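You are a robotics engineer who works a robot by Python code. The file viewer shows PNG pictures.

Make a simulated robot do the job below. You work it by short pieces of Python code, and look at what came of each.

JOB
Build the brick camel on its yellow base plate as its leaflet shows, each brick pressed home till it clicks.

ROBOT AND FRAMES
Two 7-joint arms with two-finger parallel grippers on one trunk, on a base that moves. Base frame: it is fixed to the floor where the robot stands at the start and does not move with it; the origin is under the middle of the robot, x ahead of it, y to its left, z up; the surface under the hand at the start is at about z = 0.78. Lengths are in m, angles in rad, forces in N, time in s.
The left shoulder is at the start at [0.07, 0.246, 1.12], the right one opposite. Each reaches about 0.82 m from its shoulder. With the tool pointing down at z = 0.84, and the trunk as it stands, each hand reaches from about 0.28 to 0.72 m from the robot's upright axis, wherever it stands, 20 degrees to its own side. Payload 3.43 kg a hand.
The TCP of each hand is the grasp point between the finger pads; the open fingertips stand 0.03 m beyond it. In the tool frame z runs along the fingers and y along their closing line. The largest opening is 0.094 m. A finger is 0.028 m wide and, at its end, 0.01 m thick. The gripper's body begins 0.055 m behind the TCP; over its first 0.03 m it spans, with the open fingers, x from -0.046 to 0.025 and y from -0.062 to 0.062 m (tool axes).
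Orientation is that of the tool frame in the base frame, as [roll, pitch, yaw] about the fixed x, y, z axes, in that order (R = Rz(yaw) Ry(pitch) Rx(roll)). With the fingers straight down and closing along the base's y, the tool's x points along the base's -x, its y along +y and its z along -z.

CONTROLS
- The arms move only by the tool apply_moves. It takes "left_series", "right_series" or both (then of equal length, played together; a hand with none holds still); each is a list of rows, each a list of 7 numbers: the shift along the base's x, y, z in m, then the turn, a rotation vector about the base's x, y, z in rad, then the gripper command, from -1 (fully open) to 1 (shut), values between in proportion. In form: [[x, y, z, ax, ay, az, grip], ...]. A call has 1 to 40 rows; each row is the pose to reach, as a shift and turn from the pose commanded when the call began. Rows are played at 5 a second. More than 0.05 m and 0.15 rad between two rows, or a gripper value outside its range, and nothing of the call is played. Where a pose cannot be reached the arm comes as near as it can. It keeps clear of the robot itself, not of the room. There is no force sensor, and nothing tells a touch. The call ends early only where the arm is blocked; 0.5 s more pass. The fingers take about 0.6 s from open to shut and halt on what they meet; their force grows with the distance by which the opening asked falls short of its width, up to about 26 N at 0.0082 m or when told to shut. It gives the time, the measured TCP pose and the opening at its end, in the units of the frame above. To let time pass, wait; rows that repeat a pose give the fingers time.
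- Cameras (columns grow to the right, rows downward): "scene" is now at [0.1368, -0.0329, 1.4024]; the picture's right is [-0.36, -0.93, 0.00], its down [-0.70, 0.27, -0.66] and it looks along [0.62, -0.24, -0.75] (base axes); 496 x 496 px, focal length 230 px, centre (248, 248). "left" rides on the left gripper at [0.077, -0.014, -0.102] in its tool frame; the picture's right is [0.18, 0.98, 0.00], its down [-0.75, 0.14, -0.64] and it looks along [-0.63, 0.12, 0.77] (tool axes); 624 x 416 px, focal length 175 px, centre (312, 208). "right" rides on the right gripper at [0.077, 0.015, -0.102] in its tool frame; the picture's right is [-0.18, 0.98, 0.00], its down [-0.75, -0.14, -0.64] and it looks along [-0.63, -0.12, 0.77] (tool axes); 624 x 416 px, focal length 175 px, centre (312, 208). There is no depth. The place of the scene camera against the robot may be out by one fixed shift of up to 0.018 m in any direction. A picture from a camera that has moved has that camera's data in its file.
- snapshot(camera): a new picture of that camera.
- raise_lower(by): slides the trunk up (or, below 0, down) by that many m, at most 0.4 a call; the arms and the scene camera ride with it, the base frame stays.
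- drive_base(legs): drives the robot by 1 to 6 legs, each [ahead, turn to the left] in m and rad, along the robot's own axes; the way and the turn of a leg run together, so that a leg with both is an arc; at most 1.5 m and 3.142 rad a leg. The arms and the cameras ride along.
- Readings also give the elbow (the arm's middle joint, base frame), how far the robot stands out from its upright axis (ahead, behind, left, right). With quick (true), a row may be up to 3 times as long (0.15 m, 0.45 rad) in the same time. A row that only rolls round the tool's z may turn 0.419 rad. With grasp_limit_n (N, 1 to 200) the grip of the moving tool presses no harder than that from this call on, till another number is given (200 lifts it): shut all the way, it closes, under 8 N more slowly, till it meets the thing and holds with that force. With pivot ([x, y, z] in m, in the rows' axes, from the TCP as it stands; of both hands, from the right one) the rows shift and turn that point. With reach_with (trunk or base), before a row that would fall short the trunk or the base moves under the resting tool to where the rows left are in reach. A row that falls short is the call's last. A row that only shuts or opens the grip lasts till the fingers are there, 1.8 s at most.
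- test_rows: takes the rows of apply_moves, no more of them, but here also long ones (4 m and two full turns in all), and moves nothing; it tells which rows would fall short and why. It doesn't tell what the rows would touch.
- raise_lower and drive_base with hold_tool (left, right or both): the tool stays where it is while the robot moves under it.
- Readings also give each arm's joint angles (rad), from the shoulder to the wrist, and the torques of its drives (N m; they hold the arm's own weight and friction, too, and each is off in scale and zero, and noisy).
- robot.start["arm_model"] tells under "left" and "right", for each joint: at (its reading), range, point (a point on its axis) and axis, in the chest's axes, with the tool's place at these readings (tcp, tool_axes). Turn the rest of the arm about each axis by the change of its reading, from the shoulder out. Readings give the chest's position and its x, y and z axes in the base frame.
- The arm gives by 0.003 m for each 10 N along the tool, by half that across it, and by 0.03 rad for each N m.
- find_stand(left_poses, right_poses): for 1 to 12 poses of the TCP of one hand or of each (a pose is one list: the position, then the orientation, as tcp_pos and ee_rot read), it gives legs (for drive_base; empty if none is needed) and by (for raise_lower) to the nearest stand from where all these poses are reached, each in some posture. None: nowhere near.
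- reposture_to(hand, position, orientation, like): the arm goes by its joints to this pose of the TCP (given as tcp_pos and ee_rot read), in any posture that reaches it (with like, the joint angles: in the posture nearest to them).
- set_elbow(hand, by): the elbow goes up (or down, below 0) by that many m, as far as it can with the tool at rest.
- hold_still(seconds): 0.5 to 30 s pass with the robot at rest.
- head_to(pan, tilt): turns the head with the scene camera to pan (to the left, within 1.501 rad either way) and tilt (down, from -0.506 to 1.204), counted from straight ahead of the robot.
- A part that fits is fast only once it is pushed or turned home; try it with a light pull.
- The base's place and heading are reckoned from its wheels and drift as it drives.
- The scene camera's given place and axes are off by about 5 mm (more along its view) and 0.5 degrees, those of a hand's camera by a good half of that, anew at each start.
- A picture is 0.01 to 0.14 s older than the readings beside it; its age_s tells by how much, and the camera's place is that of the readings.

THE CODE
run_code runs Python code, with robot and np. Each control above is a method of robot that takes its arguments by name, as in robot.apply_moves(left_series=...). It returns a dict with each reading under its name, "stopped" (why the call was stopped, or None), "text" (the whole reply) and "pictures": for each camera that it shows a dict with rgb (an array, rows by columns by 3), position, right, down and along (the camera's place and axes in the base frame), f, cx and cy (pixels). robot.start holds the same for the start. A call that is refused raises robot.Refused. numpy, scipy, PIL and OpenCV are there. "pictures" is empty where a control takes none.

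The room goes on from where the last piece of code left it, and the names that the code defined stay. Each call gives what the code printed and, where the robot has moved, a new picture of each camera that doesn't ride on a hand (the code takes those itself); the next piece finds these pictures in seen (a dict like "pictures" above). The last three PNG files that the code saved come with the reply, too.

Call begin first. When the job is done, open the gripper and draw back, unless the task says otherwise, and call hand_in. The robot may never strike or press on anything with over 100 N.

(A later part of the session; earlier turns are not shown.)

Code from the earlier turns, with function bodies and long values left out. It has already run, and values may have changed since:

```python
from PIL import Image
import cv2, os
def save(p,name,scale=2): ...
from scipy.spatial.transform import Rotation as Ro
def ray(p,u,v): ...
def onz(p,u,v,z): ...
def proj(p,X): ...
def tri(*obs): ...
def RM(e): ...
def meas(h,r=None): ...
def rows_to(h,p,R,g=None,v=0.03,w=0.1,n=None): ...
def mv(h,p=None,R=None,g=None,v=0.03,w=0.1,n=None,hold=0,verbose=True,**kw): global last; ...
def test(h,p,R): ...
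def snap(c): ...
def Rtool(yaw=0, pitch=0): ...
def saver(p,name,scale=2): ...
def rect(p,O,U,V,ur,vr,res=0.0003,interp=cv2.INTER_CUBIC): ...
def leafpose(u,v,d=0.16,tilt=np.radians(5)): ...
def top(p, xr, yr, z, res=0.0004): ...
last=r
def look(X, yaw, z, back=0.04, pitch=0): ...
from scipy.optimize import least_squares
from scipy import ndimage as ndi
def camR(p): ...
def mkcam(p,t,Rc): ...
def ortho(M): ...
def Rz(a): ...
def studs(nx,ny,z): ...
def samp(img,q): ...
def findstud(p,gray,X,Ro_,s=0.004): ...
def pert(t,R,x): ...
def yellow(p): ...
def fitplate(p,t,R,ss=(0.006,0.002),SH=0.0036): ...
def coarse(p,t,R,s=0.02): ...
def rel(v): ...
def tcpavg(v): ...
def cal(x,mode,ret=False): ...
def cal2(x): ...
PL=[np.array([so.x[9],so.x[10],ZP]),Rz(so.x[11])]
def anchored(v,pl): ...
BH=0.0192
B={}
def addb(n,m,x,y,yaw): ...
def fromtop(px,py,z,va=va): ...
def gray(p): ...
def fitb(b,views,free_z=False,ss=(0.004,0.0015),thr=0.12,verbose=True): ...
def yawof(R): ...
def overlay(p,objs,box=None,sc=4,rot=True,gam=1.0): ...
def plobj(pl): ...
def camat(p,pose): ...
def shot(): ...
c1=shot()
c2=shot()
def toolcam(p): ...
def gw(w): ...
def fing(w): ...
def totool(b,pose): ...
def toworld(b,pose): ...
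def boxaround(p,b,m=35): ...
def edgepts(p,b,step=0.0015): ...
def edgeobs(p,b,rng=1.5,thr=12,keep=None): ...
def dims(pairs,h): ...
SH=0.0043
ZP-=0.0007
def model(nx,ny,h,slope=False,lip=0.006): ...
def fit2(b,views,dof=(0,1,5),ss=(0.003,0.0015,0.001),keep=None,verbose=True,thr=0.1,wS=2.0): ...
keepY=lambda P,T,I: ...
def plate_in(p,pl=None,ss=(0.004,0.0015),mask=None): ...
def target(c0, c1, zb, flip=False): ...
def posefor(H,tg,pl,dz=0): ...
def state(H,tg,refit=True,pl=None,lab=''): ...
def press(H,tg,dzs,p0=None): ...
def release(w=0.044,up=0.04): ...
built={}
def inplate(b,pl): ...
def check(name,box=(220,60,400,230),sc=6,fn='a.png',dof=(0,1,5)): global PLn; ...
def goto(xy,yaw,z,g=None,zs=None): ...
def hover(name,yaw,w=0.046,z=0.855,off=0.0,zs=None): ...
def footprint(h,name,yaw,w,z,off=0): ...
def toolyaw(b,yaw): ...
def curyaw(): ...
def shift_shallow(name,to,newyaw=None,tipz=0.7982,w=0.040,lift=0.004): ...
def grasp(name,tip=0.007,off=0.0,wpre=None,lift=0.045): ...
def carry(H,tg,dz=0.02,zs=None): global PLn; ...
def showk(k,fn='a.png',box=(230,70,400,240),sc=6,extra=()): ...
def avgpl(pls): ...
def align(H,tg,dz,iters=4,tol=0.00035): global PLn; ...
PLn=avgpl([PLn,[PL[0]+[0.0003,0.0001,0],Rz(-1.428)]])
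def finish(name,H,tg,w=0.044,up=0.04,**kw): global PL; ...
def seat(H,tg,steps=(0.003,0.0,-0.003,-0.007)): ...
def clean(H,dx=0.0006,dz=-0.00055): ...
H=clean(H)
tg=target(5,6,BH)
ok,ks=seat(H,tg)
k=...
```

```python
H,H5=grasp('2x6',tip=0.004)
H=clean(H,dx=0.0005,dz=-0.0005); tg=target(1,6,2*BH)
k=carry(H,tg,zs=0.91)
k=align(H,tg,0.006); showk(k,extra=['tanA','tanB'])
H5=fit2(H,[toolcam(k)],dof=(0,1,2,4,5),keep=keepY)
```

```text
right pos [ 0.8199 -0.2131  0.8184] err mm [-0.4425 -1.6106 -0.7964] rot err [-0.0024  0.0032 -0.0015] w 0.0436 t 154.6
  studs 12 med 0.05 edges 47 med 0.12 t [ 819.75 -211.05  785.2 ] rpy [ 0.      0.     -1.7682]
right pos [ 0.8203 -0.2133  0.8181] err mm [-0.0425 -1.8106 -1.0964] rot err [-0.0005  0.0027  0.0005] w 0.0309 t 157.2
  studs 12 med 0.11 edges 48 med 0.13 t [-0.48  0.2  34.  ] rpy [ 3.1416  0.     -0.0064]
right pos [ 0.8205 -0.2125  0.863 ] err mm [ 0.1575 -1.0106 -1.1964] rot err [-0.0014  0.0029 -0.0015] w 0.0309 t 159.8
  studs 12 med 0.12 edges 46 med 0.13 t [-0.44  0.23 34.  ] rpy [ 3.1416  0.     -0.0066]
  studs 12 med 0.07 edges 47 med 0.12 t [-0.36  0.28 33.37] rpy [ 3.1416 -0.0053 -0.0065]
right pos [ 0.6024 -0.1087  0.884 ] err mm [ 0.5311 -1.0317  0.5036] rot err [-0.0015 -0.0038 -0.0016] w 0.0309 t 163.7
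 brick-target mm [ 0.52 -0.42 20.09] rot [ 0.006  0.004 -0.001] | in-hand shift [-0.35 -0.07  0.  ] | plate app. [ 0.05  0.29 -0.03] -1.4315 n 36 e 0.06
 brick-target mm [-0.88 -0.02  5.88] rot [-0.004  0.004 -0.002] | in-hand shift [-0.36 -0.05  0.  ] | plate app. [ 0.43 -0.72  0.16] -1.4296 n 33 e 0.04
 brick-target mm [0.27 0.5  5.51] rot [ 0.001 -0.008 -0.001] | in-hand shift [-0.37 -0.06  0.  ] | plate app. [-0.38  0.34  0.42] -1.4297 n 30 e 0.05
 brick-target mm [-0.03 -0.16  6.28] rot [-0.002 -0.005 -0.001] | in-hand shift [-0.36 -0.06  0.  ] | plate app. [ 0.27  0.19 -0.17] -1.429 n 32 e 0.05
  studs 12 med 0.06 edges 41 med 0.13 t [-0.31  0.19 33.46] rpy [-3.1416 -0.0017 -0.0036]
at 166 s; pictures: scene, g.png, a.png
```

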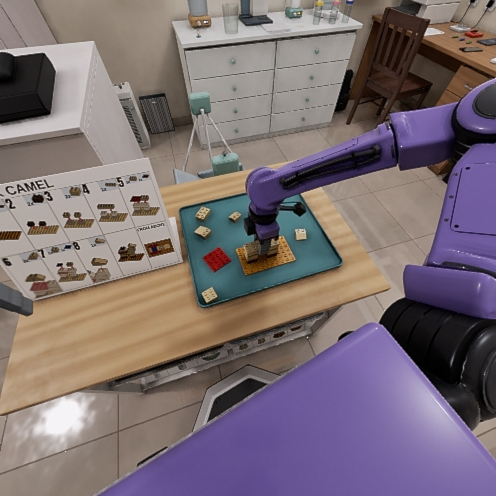

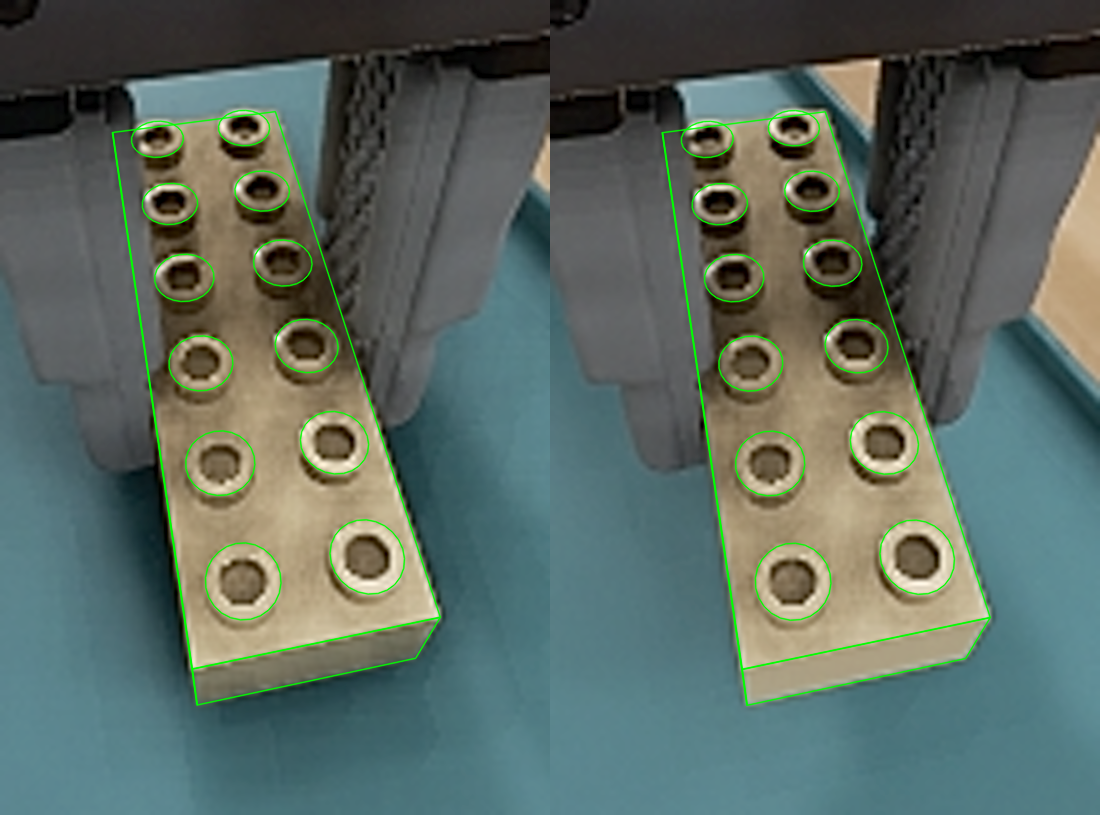

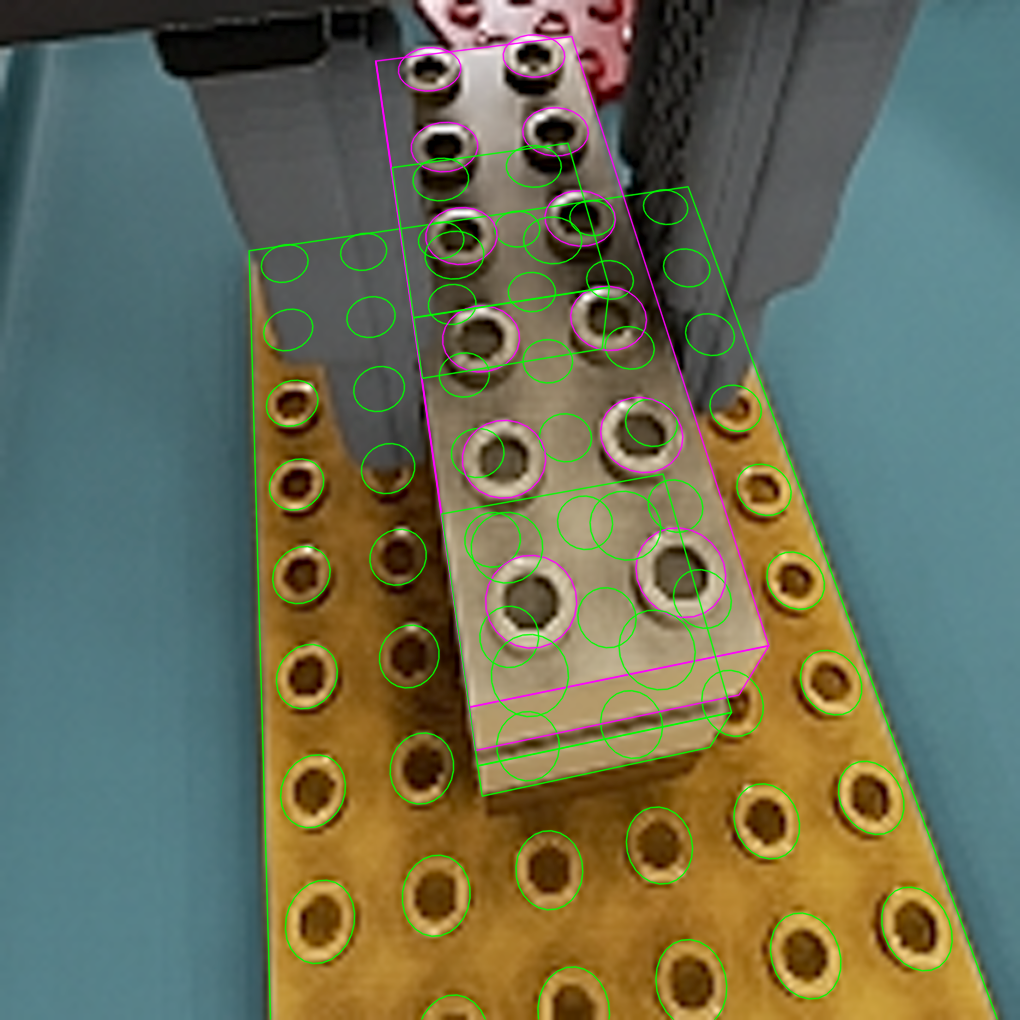

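```python
def truepose(k,H,tg,dof=(0,1,2,3,4,5)):
    f=fit2(toworld(H,k['cmd']),[k],dof=dof,keep=keepY,verbose=False); t,R=k['pl']
    d=R.T@(f['t']-t)-tg[0]; rv=Ro.from_matrix(R.T@f['R']@tg[1].T).as_rotvec(); print('   free fit vs target',(d*1000).round(2),rv.round(4)); return d,rv
ok,ks=seat(H,tg); print(ok)
for k in ks: truepose(k,H,tg)
if not ok and len(ks)>2:
    ks+=press(H,tg,[-0.010]); truepose(ks[-1],H,tg)
Image.fromarray(np.hstack([overlay(k,[],(250,80,370,240),5,gam=0.8) for k in (ks[0],ks[-1])])).save('a.png')
```

```text
cmd 3.0 brick-target mm [0.13 0.08 3.41] rot [ 0.002 -0.006 -0.001] | in-hand shift [-0.42 -0.06  0.  ] | plate app. [-0.14  0.33 -0.31] -1.4294 n 30 e 0.04
     torques [14.87, -4.8, 6.29, -2.48, -0.06, 0.1, 0.1] w 0.0309 z read 3.6
cmd 0.0 brick-target mm [ 0.13 -0.09  3.01] rot [ 0.003 -0.004 -0.007] | in-hand shift [-0.41 -0.06  0.  ] | plate app. [ 0.08  0.27 -2.89] -1.423 n 30 e 0.06
     torques [11.86, -5.4, 5.15, -2.13, 0.04, 0.29, 0.14] w 0.0309 z read 3.2
cmd -3.0 brick-target mm [ 0.1  -0.07  2.71] rot [ 0.005 -0.004 -0.007] | in-hand shift [-0.43 -0.07  0.  ] | plate app. [-0.    0.27 -5.59] -1.4231 n 30 e 0.05
     torques [7.9, -5.39, 3.78, -1.46, 0.1, 0.54, 0.15] w 0.0309 z read 3.0
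cmd -7.0 brick-target mm [ 0.13 -0.04  0.03] rot [ 0.004 -0.006 -0.007] | in-hand shift [-0.34 -0.06  0.  ] | plate app. [-0.03  0.34 -6.94] -1.4238 n 30 e 0.03
     torques [6.82, -4.48, 3.22, -0.26, 0.06, 0.66, 0.06] w 0.0309 z read -0.7
True
   free fit vs target [-0.44  0.3   3.22] [ 0.0076 -0.0012  0.0024]
   free fit vs target [-0.44  0.18  2.82] [ 0.0108  0.0009 -0.0037]
   free fit vs target [-0.5   0.26  2.47] [ 0.0138 -0.0002 -0.004 ]
   free fit vs target [-0.34  0.17  0.06] [ 0.0103 -0.0012 -0.0037]
at 169 s; pictures: scene, a.png
```

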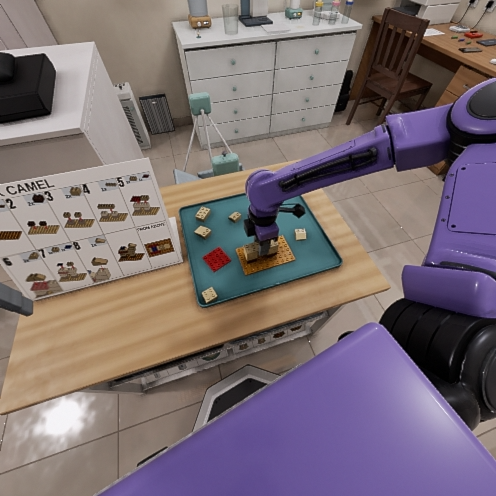

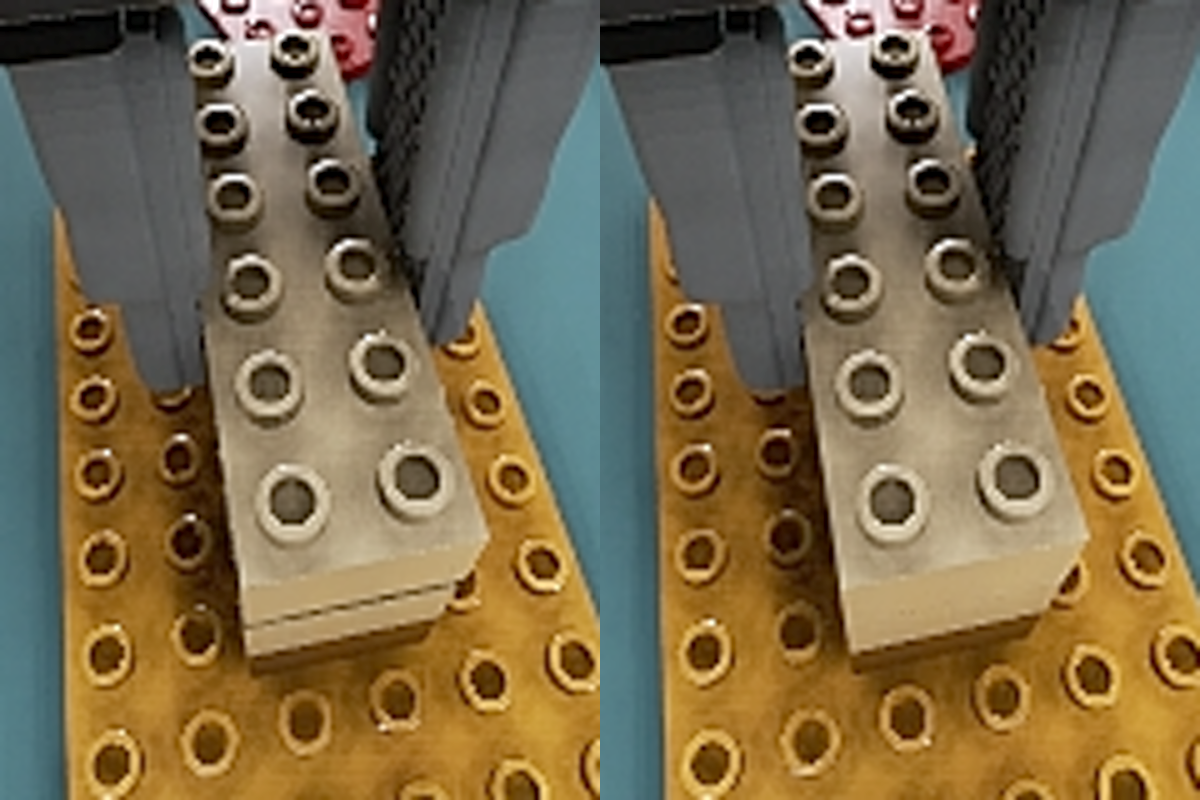

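```python
ks=press(H,tg,[-0.010]); truepose(ks[-1],H,tg)
k=finish('2x6',H,tg,box=(220,40,400,230),dof=(0,1,2,4,5))
h=hover('red',yawof(B['red']['R'])+np.pi,0.076,zs=0.925,z=0.86)
Image.fromarray(footprint(h,'red',curyaw(),0.076,0.792)).save('b.png')
```

```text
cmd -10.0 brick-target mm [ 0.1  -0.03 -0.04] rot [ 0.005 -0.006 -0.006] | in-hand shift [-0.35 -0.05  0.  ] | plate app. [-0.05  0.3  -9.86] -1.4238 n 30 e 0.04
     torques [4.15, -4.93, 2.31, 0.48, 0.22, 0.88, 0.16] w 0.0309 z read -0.8
   free fit vs target [-0.41  0.21 -0.1 ] [ 0.0125 -0.0011 -0.0036]
right pos [ 0.6011 -0.1088  0.902 ] err mm [-1.0482 -1.3904 -1.127 ] rot err [-0.0013 -0.0037 -0.0017] w 0.0438 t 173.9
plate [0.98 1.19 0.77] -1.4244 36 0.05 | 2x6 off mm [-0.13  0.   -0.02] [-0.    -0.004 -0.004]
right pos [0.6165 0.0236 0.8612] err mm [-0.1297 -1.3096  1.2   ] rot err [ 0.0001  0.0019 -0.0024] w 0.0759 t 177.3
  studs 16 med 0.05 edges 202 med 0.18 t [615.92  25.29 785.2 ] rpy [ 0.      0.     -1.0864]
moved mm [-0.71  0.38  0.  ]
at 177 s; pictures: scene, a.png, b.png
```

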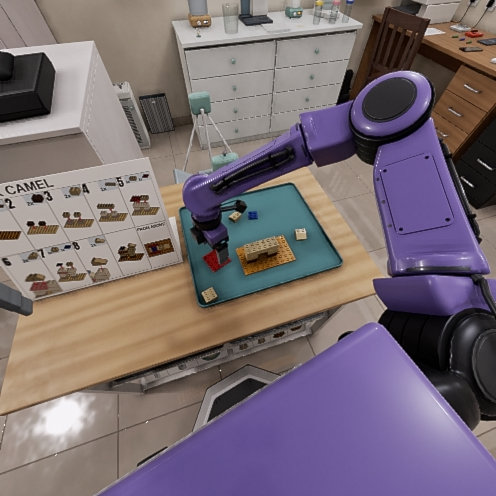

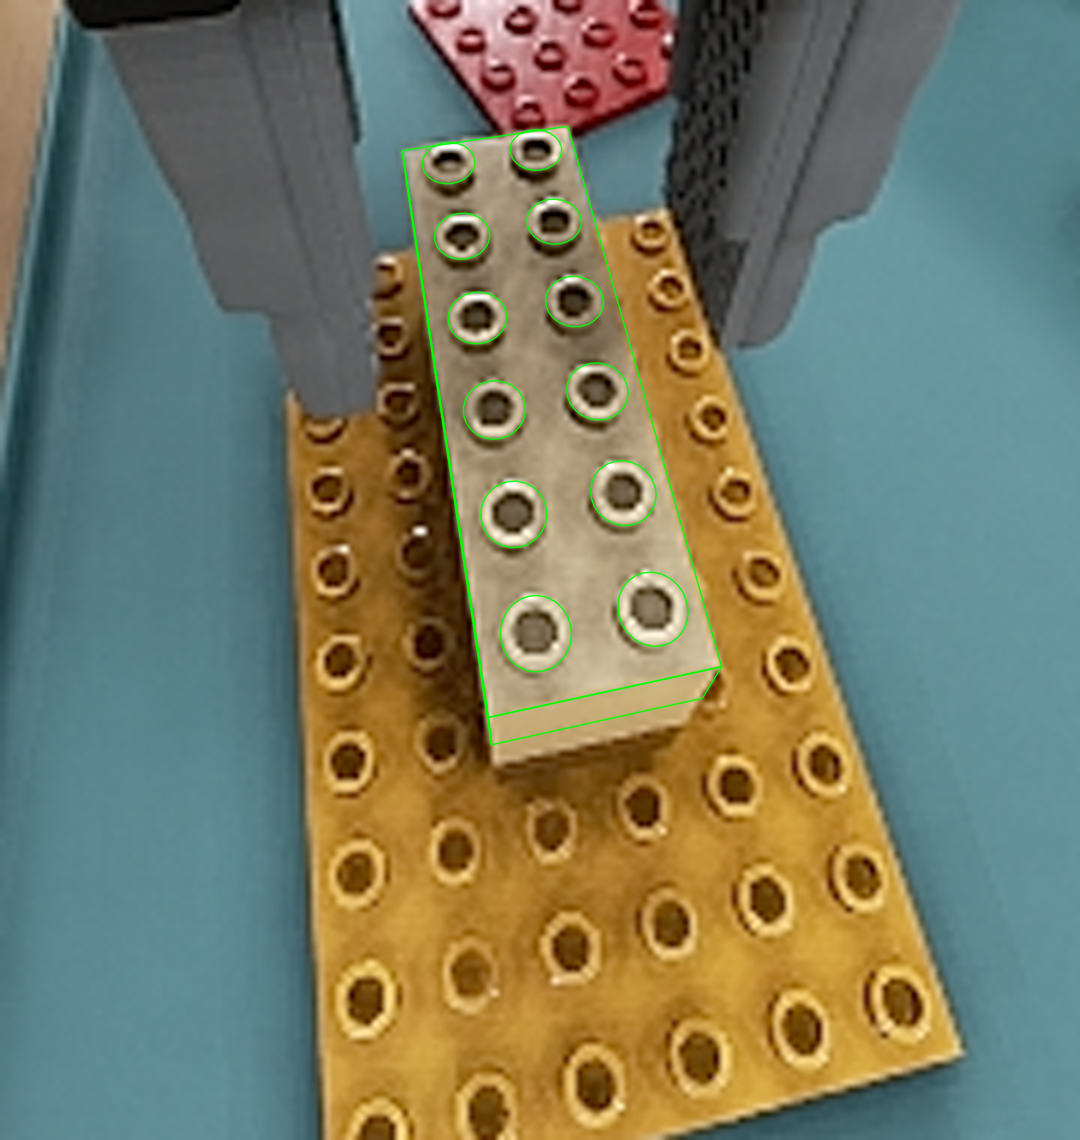

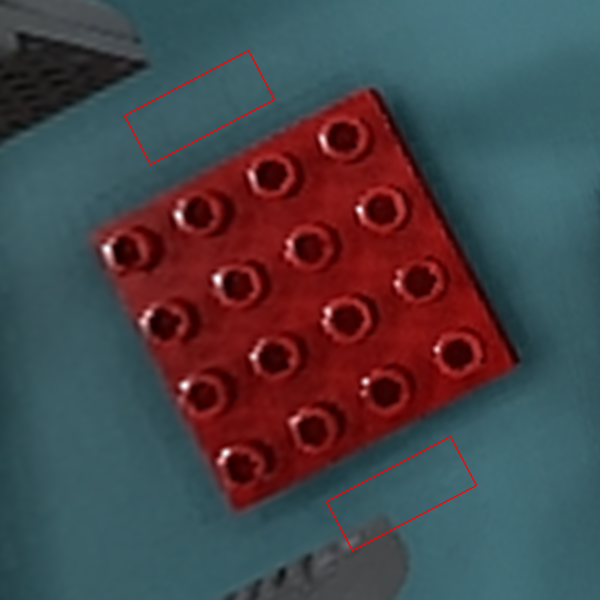

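```python
def yellow(p):
    a=p['rgb'].astype(np.float32); return ((a[...,0]-a[...,2])>0.3*a[...,0]+8)&(a[...,1]>0.4*a[...,0])
HELD=[None]
def plate_in(p,pl=None,ss=(0.004,0.0015)):
    pl=pl or PL; t,R=pl[0].copy(),pl[1].copy()
    S=studs(10,6,SH); g_=p['rgb'].astype(np.float32).mean(2); ym=ndi.uniform_filter(yellow(p).astype(np.float32),5)
    for s in ss:
        occ=np.zeros(g_.shape,np.uint8)
        objs=[inplate(b,(t,R)) for b in built.values()]+([toworld(HELD[0],p['cmd'])] if HELD[0] else [])
        for b in objs:
            W=b['t']+np.vstack([b['m']['V'],b['m']['S']])@b['R'].T
            cv2.fillConvexPoly(occ,cv2.convexHull(proj(p,W).round().astype(np.int32)),1)
        occ=cv2.dilate(occ,np.ones((7,7),np.uint8)).astype(np.float32)
        ob=[]
        for k,sx in enumerate(S):
            f=findstud(p,g_,t+R@sx,R,s)
            if f and f[1]>0.15 and samp(ym,f[0][None])[0]>0.7 and samp(occ,f[0][None])[0]<0.3: ob.append((k,f[0],f[1]))
        K=[o[0] for o in ob]; U=np.array([o[1] for o in ob])
        assert len(K)>=8,'plate not found'
        def fn(x):
            t2,R2=pert(t,R,x); return (proj(p,t2+S[K]@R2.T)-U).ravel()
        so=least_squares(fn,np.zeros(6),loss='soft_l1',f_scale=0.1,x_scale=[.001]*3+[.01]*3)
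        t,R=pert(t,R,so.x)
    return t,R,len(K),np.median(np.abs(so.fun))
_rel=release
def release(w=0.044,up=0.04):
    HELD[0]=None; _rel(w,up)
H,H5=grasp('red',tip=0.001,lift=0.06)
```

```text
right pos [0.6167 0.0247 0.8164] err mm [ 0.7835 -0.594   0.2036] rot err [ 0.0012 -0.0001 -0.0046] w 0.0759 t 179.1
  studs 16 med 0.05 edges 101 med 0.13 t [615.96  25.2  785.2 ] rpy [ 0.     0.    -1.084]
right pos [0.6161 0.0264 0.8164] err mm [0.1835 1.106  0.2036] rot err [-0.0012  0.0001  0.0024] w 0.063 t 181.6
  studs 16 med 0.07 edges 103 med 0.13 t [-0.03  0.09 31.  ] rpy [3.1416 0.     0.0027]
right pos [0.6164 0.0251 0.8758] err mm [ 0.4835 -0.194  -0.3964] rot err [-0.0012  0.0001  0.0024] w 0.063 t 184.2
  studs 16 med 0.09 edges 95 med 0.12 t [-0.12  0.08 31.  ] rpy [3.1416 0.     0.003 ]
  studs 16 med 0.06 edges 97 med 0.12 t [-0.35  0.05 31.37] rpy [ 3.1416 -0.0064  0.0034]
at 184 s; pictures: scene, g.png
```

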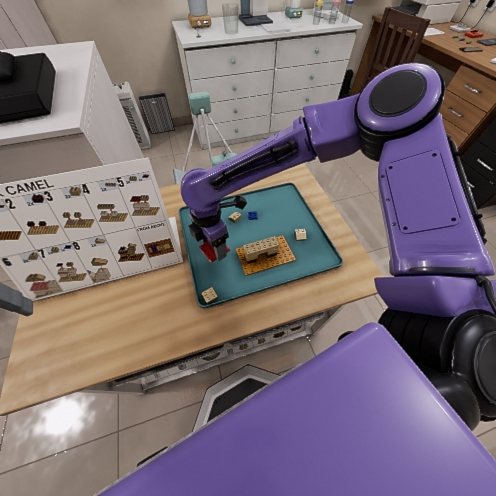

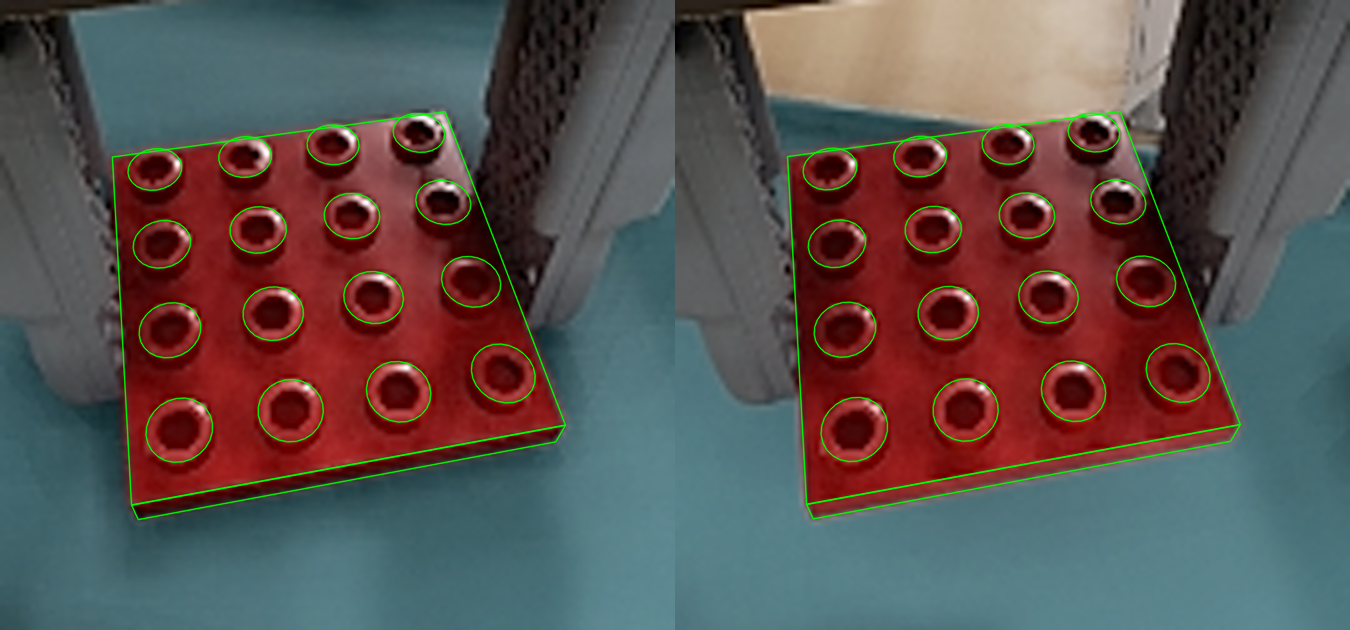

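```python
H=clean(H,dx=0.0003,dz=0.0); H['t'][1]=0.00015; HELD[0]=H; tg=target(1,4,3*BH)
k=carry(H,tg,zs=0.925)
k=align(H,tg,0.006); showk(k,extra=['2x6'],box=(210,20,400,230),sc=5); truepose(k,H,tg)
```

```text
right pos [ 0.6016 -0.0919  0.8999] err mm [ 1.3349 -1.3425 -0.2964] rot err [0.0037 0.0022 0.0024] w 0.063 t 187.6
 brick-target mm [-0.14  1.92 19.91] rot [-0.002 -0.001  0.004] | in-hand shift [-0.23 -0.01  0.  ] | plate app. [-1.85 -0.3   0.04] -1.4282 n 23 e 0.04
 brick-target mm [-0.09 -1.06  5.76] rot [ 0.007 -0.006 -0.005] | in-hand shift [-0.23 -0.    0.  ] | plate app. [-1.14  0.07  0.1 ] -1.4233 n 22 e 0.04
 brick-target mm [-0.59 -0.17  6.03] rot [-0.004  0.002 -0.005] | in-hand shift [-0.22 -0.01  0.  ] | plate app. [-0.86 -0.73  0.1 ] -1.4212 n 21 e 0.03
 brick-target mm [-0.44 -0.37  5.5 ] rot [ 0.001 -0.002  0.004] | in-hand shift [-0.22 -0.01  0.  ] | plate app. [-1.07 -0.63  0.52] -1.4279 n 22 e 0.03
 brick-target mm [-0.35 -0.28  5.52] rot [ 0.    -0.001  0.004] | in-hand shift [-0.22 -0.01  0.  ] | plate app. [-0.84 -0.72  0.7 ] -1.4282 n 22 e 0.03
   free fit vs target [-0.54 -0.25  5.48] [ 0.0022 -0.0045  0.0012]
at 191 s; pictures: scene, a.png
```

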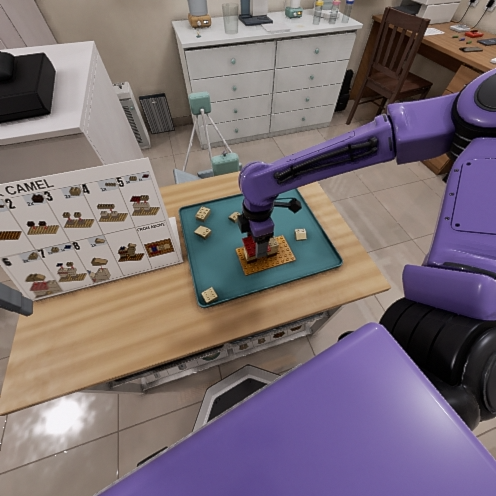

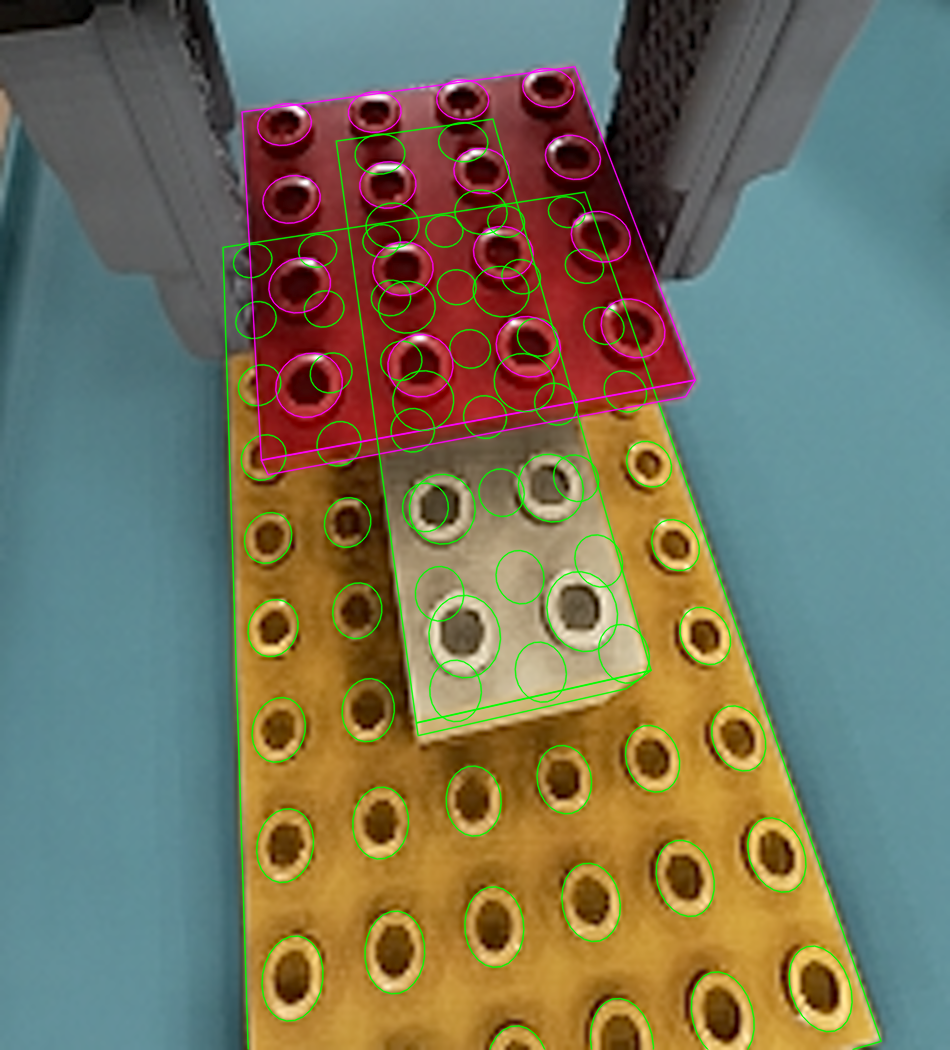

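```python
PLn=avgpl([PLn,k['pl']]); cmd_p=posefor(H,tg,PLn,0)[0]
ks=press(H,tg,[0.003,0.0],p0=cmd_p)
d,rv=truepose(ks[-1],H,tg)
if d[2]<0.0038 and np.abs(d[:2]).max()<0.001:
    for dz in (-0.003,-0.006,-0.009):
        ks+=press(H,tg,[dz]); d,rv=truepose(ks[-1],H,tg)
        if abs(d[2]-ks[-1]['d'][2])>0.0012: print('slip'); break
Image.fromarray(np.hstack([overlay(k,[],(240,90,380,230),5,gam=0.8) for k in (ks[0],ks[-1])])).save('a.png')
```

```text
cmd 3.0 brick-target mm [ 0.74 -0.62  3.38] rot [0.003 0.    0.004] | in-hand shift [-0.2  -0.01  0.  ] | plate app. [-0.61  0.07  0.2 ] -1.4278 n 23 e 0.03
     torques [15.56, -4.72, 6.34, -3.04, 0.06, 0.02, 0.16] w 0.063 z read 3.4
cmd 0.0 brick-target mm [-0.58 -0.02  2.56] rot [ 0.002 -0.001  0.001] | in-hand shift [-0.21 -0.01  0.  ] | plate app. [-0.89 -1.21 -2.03] -1.4249 n 22 e 0.03
     torques [12.5, -4.8, 5.15, -2.19, 0.11, 0.35, 0.11] w 0.063 z read 2.8
   free fit vs target [-0.73  0.01  2.58] [ 0.0035 -0.0052 -0.0021]
cmd -3.0 brick-target mm [-0.53 -0.05  2.46] rot [0.005 0.    0.001] | in-hand shift [-0.21 -0.01  0.  ] | plate app. [-1.01 -1.28 -4.88] -1.4247 n 22 e 0.04
     torques [9.67, -4.39, 3.92, -1.17, 0.06, 0.18, 0.12] w 0.063 z read 2.6
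   free fit vs target [-0.71 -0.03  2.44] [ 0.006  -0.0032 -0.0021]
cmd -6.0 brick-target mm [-0.6  -0.18  2.11] rot [ 0.009 -0.001  0.001] | in-hand shift [-0.21 -0.01  0.  ] | plate app. [-1.15 -1.31 -7.56] -1.4249 n 22 e 0.03
     torques [6.16, -5.28, 2.52, -0.54, 0.22, 0.39, 0.05] w 0.063 z read 2.4
   free fit vs target [-0.75 -0.15  2.13] [ 0.0108 -0.0043 -0.002 ]
cmd -9.0 brick-target mm [-0.59  0.02  1.79] rot [ 0.011 -0.001  0.   ] | in-hand shift [-0.21 -0.01  0.  ] | plate app. [ -1.44  -1.36 -10.23] -1.4245 n 23 e 0.04
     torques [4.02, -5.06, 1.41, 0.33, 0.3, 0.54, 0.11] w 0.063 z read 1.2
   free fit vs target [-0.75  0.05  1.81] [ 0.0125 -0.0042 -0.002 ]
at 194 s; pictures: scene, a.png
```

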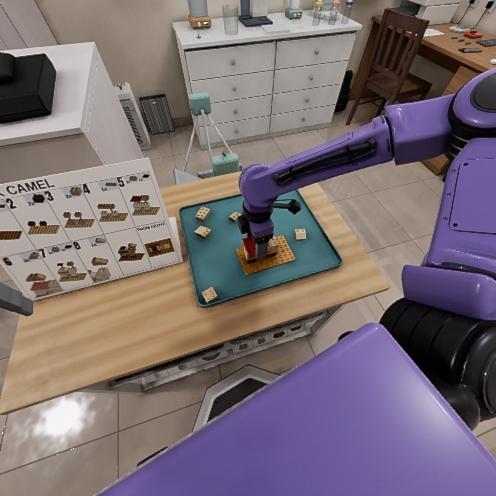

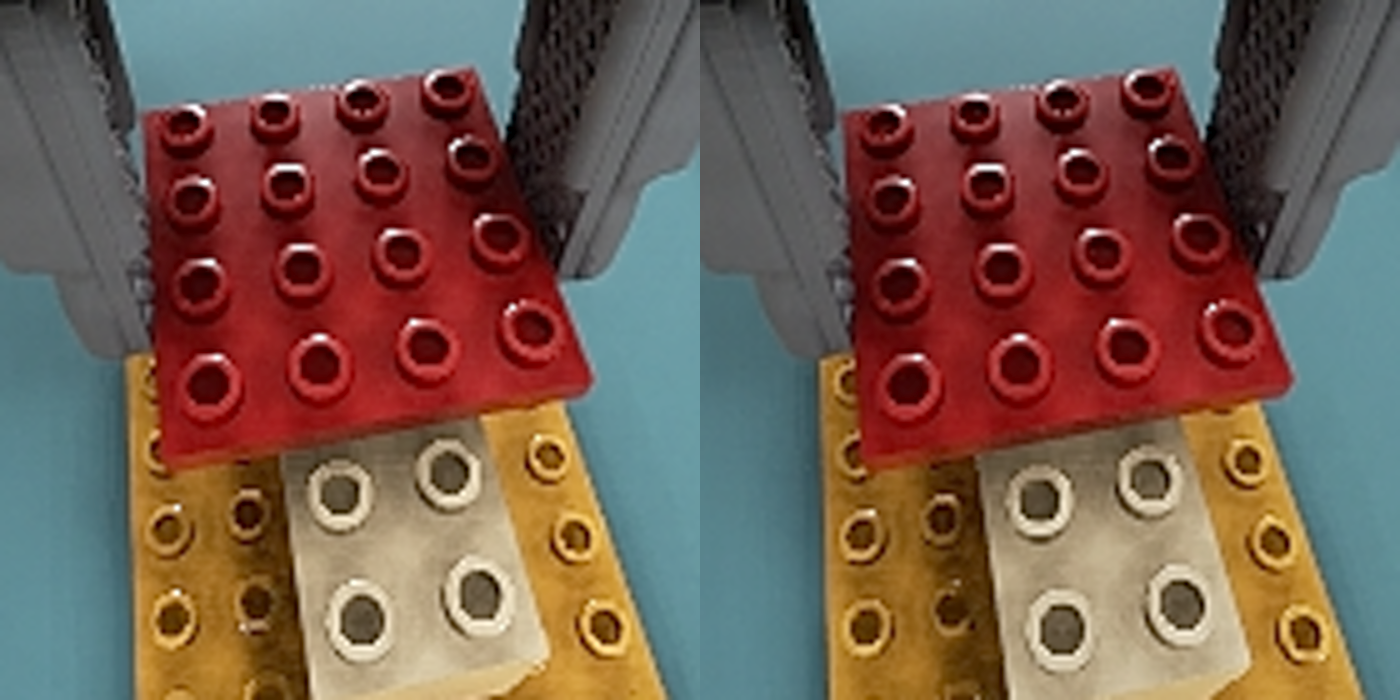

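```python
for dz in (-0.0105,-0.012,-0.0135):
    ks+=press(H,tg,[dz]); d,rv=truepose(ks[-1],H,tg)
    if abs(d[2]-ks[-1]['d'][2])>0.0012: print('slip'); break
    if d[2]<0.0004: break
Image.fromarray(np.hstack([overlay(k,[],(240,90,380,230),5,gam=0.8) for k in (ks[0],ks[-1])])).save('a.png')
```

```text
cmd -10.5 brick-target mm [-0.69  0.03 -1.01] rot [ 0.009 -0.004  0.   ] | in-hand shift [-0.23 -0.01  0.  ] | plate app. [-1.3  -1.27 -9.04] -1.4247 n 21 e 0.03
     torques [4.64, -5.18, 2.07, -0.13, 0.05, 0.61, 0.07] w 0.063 z read -1.8
   free fit vs target [-0.87  0.04 -0.97] [ 0.0094 -0.006  -0.0022]
at 194 s; pictures: scene, a.png
```

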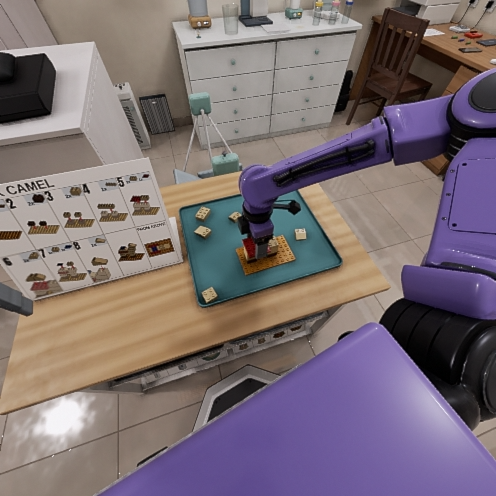

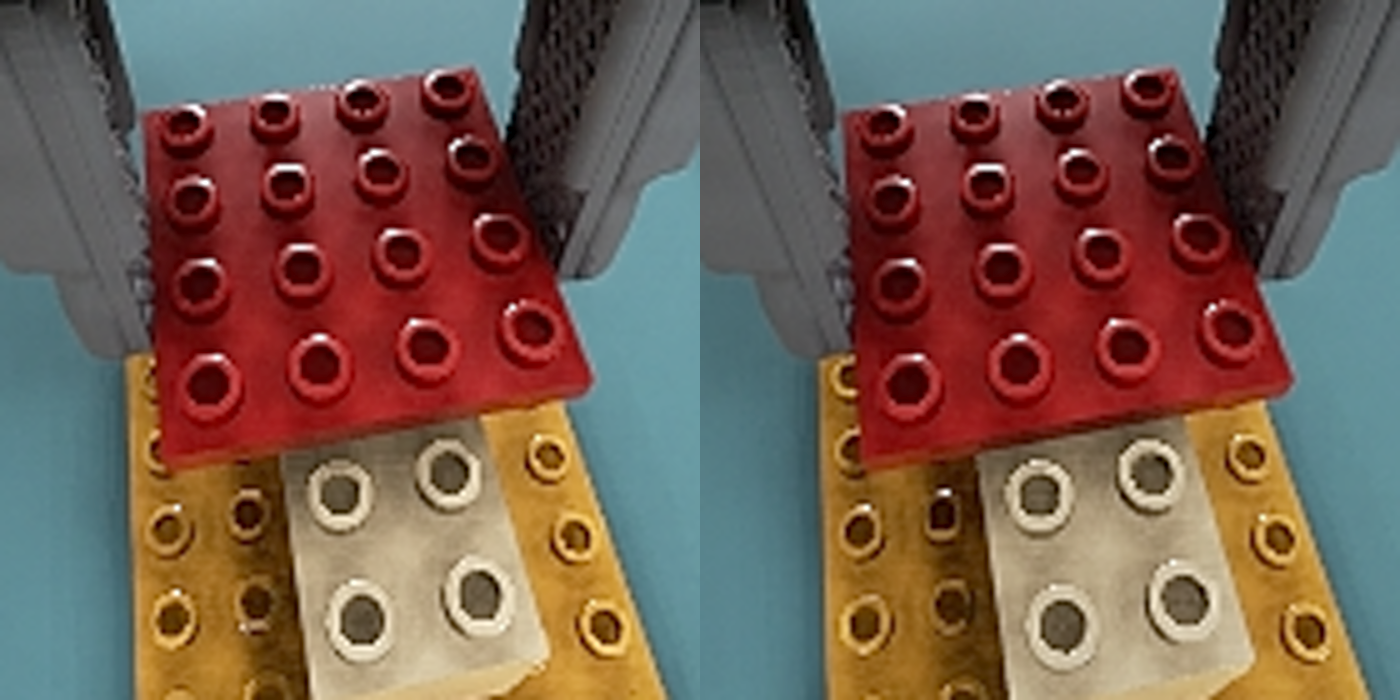

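```python
ks=press(H,tg,[-0.012]); truepose(ks[-1],H,tg)
k=finish('red',H,tg,w=0.076,box=(210,20,400,230),sc=5,dof=(0,1,2,3,4,5))
f=fit2(inplate(built['2x6'],PLn),[k],dof=(0,1,2),verbose=False); print('2x6',(PLn[1].T@(f['t']-PLn[0])-built['2x6']['t'])*1000)
b=B['2x3']
for yw in (yawof(b['R'])+np.pi,yawof(b['R'])):
    r=robot.test_rows(right_series=rows_to('right',[b['t'][0],b['t'][1],0.93],Rtool(yw),v=0.05,w=0.15)+[rows_to('right',[b['t'][0],b['t'][1],0.822],Rtool(yw),n=1)[0]]); print(yw,r['text'])
s=snap('scene'); save(s,'s.png')
```

```text
cmd -12.0 brick-target mm [-0.74  0.01 -1.1 ] rot [ 0.009 -0.005  0.   ] | in-hand shift [-0.22 -0.01  0.  ] | plate app. [ -1.31  -1.24 -10.5 ] -1.4247 n 21 e 0.03
     torques [4.13, -5.23, 1.74, -0.01, 0.23, 0.56, 0.14] w 0.063 z read -1.8
   free fit vs target [-0.9   0.02 -1.04] [ 0.0094 -0.0082 -0.002 ]
right pos [ 0.5995 -0.0917  0.9198] err mm [-0.129  -0.0226 -0.6243] rot err [-0.0012  0.0018  0.0012] w 0.0758 t 198.8
plate [-1.49 -1.99  1.01] -1.4245 22 0.04 | red off mm [-1.    0.26 -1.52] [-0.005 -0.012 -0.002]
2x6 [-0.722   0.0261 -0.019 ]
2.5612140934220022 every row is in reach
-0.5803785601677909 every row is in reach
at 199 s; pictures: scene, a.png, s.png
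```

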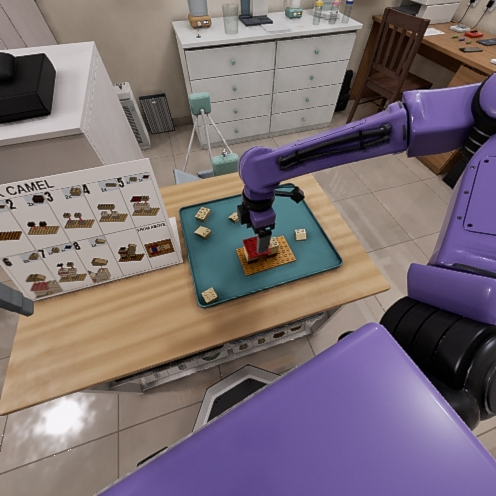

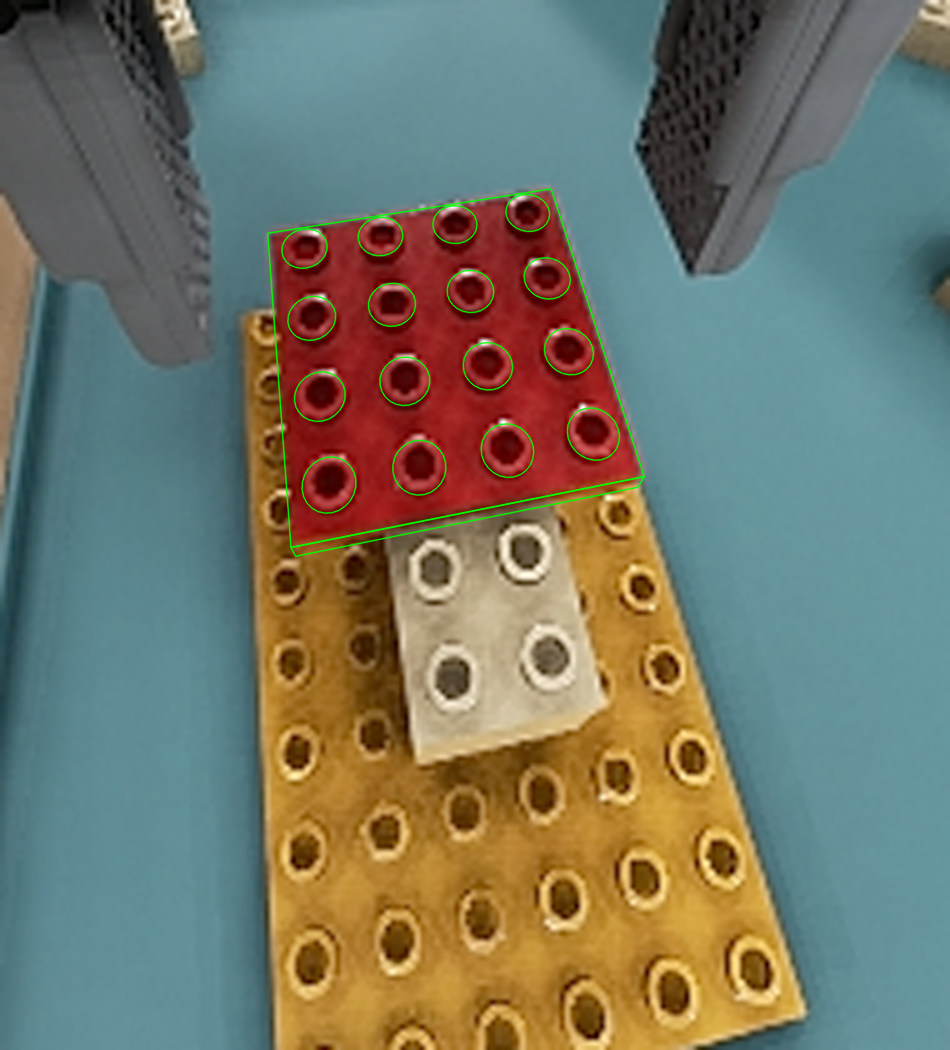

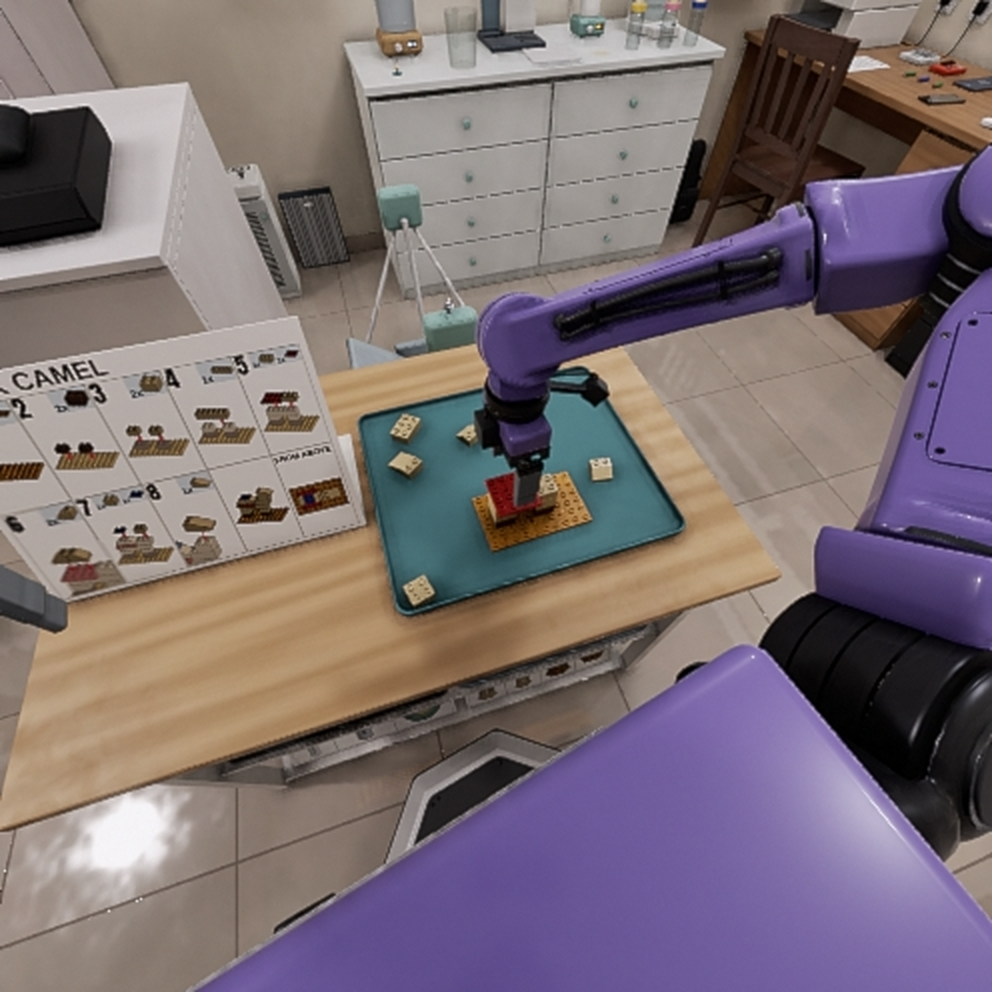

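```python
def hit(b,o,X):
    # does the segment o->X pass through convex piece b (grown by 1.5 mm sideways, studs included)?
    R=b['R']; a=R.T@(o-b['t']); e=R.T@(X-b['t']); Vx=b['m']['V']
    lo=Vx.min(0)-[.003,.003,0]; hi=Vx.max(0)+[.003,.003,SH]
    d=e-a; d[np.abs(d)<1e-9]=1e-9
    t1=(lo-a)/d;t2=(hi-a)/d
    return max(np.minimum(t1,t2).max(),0)<min(np.maximum(t1,t2).min(),1)
def plate_in(p,pl=None,ss=(0.004,0.0015),dbg=False):
    pl=pl or PL; t,R=pl[0].copy(),pl[1].copy()
    S=[(s,None) for s in studs(10,6,SH)]+[(b['t']+b['R']@s,n) for n,b in built.items() for s in b['m']['S']]
    g_=p['rgb'].astype(np.float32).mean(2); ym=ndi.uniform_filter(yellow(p).astype(np.float32),5)
    objs={n:inplate(b,(t,R)) for n,b in built.items()}
    if HELD[0]: objs['held']=toworld(HELD[0],p['cmd'])
    if 'cmd' in p:
        for sg in(-1,1):
            Vf=np.array([[-.014,sg*p['w']/2,-0.06],[.014,sg*(p['w']/2+0.016),0.03-SH]])
            objs['f%d'%sg]=dict(t=p['cmd'][0],R=p['cmd'][1],m=dict(V=Vf))
        objs['body']=dict(t=p['cmd'][0],R=p['cmd'][1],m=dict(V=np.array([[-.046,-.062,-0.085],[.025,.062,-0.055-SH]])))
    S=[(s,n) for s,n in S if not any(hit(b,p['position'],t+R@(s+[0,0,0.0005])) for m,b in objs.items() if m!=n)]
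    for s in ss:
        ob=[]
        for sx,n in S:
            f=findstud(p,g_ if n is None else gray(p),t+R@sx,R,s)
            if f and f[1]>0.12 and (n is not None or samp(ym,f[0][None])[0]>0.7): ob.append((sx,f[0],n))
        K=np.array([o[0] for o in ob]); U=np.array([o[1] for o in ob])
        assert len(K)>=6,'plate not found'
        def fn(x):
            t2,R2=pert(t,R,x); return (proj(p,t2+K@R2.T)-U).ravel()
        so=least_squares(fn,np.zeros(6),loss='soft_l1',f_scale=0.1,x_scale=[.001]*3+[.01]*3)
        t,R=pert(t,R,so.x)
    if dbg:
        e=so.fun.reshape(-1,2)
        for n in set(o[2] for o in ob): m=[o[2]==n for o in ob]; print('   ',n,sum(m),e[m].mean(0).round(2),e[m].std(0).round(2))
    return t,R,len(K),np.median(np.abs(so.fun))
t,R,n,e=plate_in(k,PLn,dbg=True); print(t,Ro.from_matrix(R).as_euler('xyz'),n,e); print('before',PLn[0],Ro.from_matrix(PLn[1]).as_euler('xyz'))
PLn=[t,R]; PL=[np.array([t[0],t[1],ZP]),Rz(yawof(R))]
def unrot(u,v): return 624-u/2,416-v/2
print('bottom right',tri((c1,*unrot(786,447)),(c2,*unrot(929,697)),(s,365/2,524/2)))
# right edge of the sheet: intersect picture rays with the sheet plane from two views
a=ray(s,298/2,316/2); 
o,d1=ray(c1,*unrot(786,447)); o,d2=ray(c1,*unrot(1248,88)); nn=np.cross(d1,d2)
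print('top right',a[0]+a[1]*((o-a[0])@nn)/(a[1]@nn))
Image.fromarray(s['rgb'][130:290,200:340]).resize((980,1120),Image.LANCZOS).save('a.png')
```

```text
None 22 [0.   0.02] [0.06 0.09]
    red 16 [ 0.02 -0.04] [0.07 0.07]
    2x6 4 [-0.06  0.08] [0.03 0.05]
[ 0.6033 -0.1244  0.7924] [-0.0015 -0.0023 -1.4254] 42 0.0560644396681198
before [ 0.6033 -0.1244  0.7926] [ 0.0016  0.0098 -1.4245]
bottom right (array([0.6248, 0.1317, 0.7797]), [array([ 1.4839, -3.9953]), array([3.688 , 6.1692]), array([-1.3332, -2.1319])])
top right [0.7265 0.1301 1.0657]
at 199 s; pictures: a.png
```

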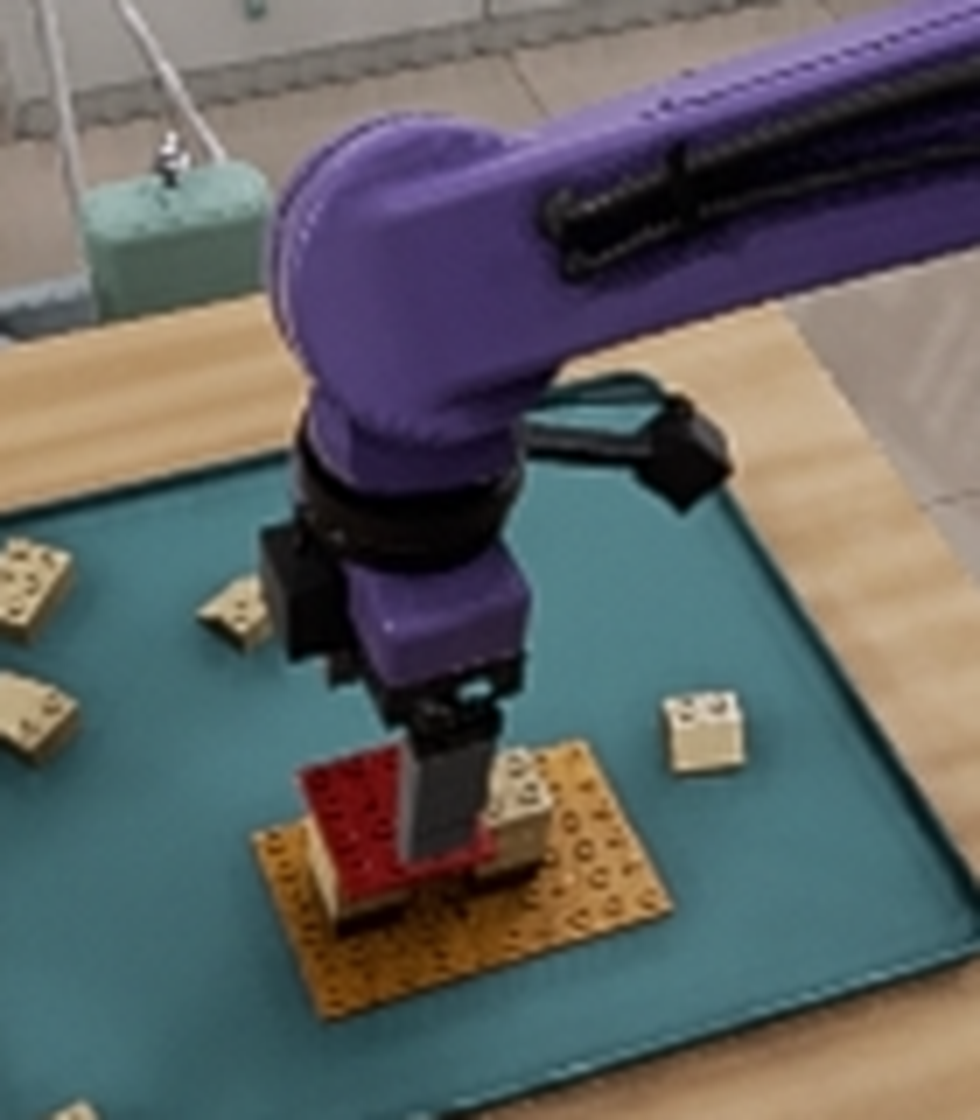

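```python
b=B['2x3']; yw=yawof(b['R'])+np.pi
goto([0.79,0.0],yw,0.925,g=gw(0.044),zs=0.925)
h=shot(); saver(h,'b.png')
h=hover('2x3',yw,0.044,z=0.86,off=-0.006,zs=0.90)
saver(h,'a.png'); print(last['right_joint angles'])
```

```text
right pos [0.7904 0.0003 0.9254] err mm [0.4 0.3 0.4] rot err [-0.0033 -0.0002 -0.0046] w 0.044 t 202.1
right pos [0.7938 0.0533 0.8609] err mm [-0.0152 -0.192   0.9   ] rot err [-0.0022  0.0014 -0.0046] w 0.044 t 204.0
  studs 6 med 0.07 edges 178 med 0.13 t [799.22  51.32 785.2 ] rpy [ 0.      0.     -0.5767]
moved mm [0.39 1.12 0.  ]
[1.662, 0.161, 0.988, 0.707, -0.616, -1.532, -1.36]
at 204 s; pictures: scene, b.png, a.png
```

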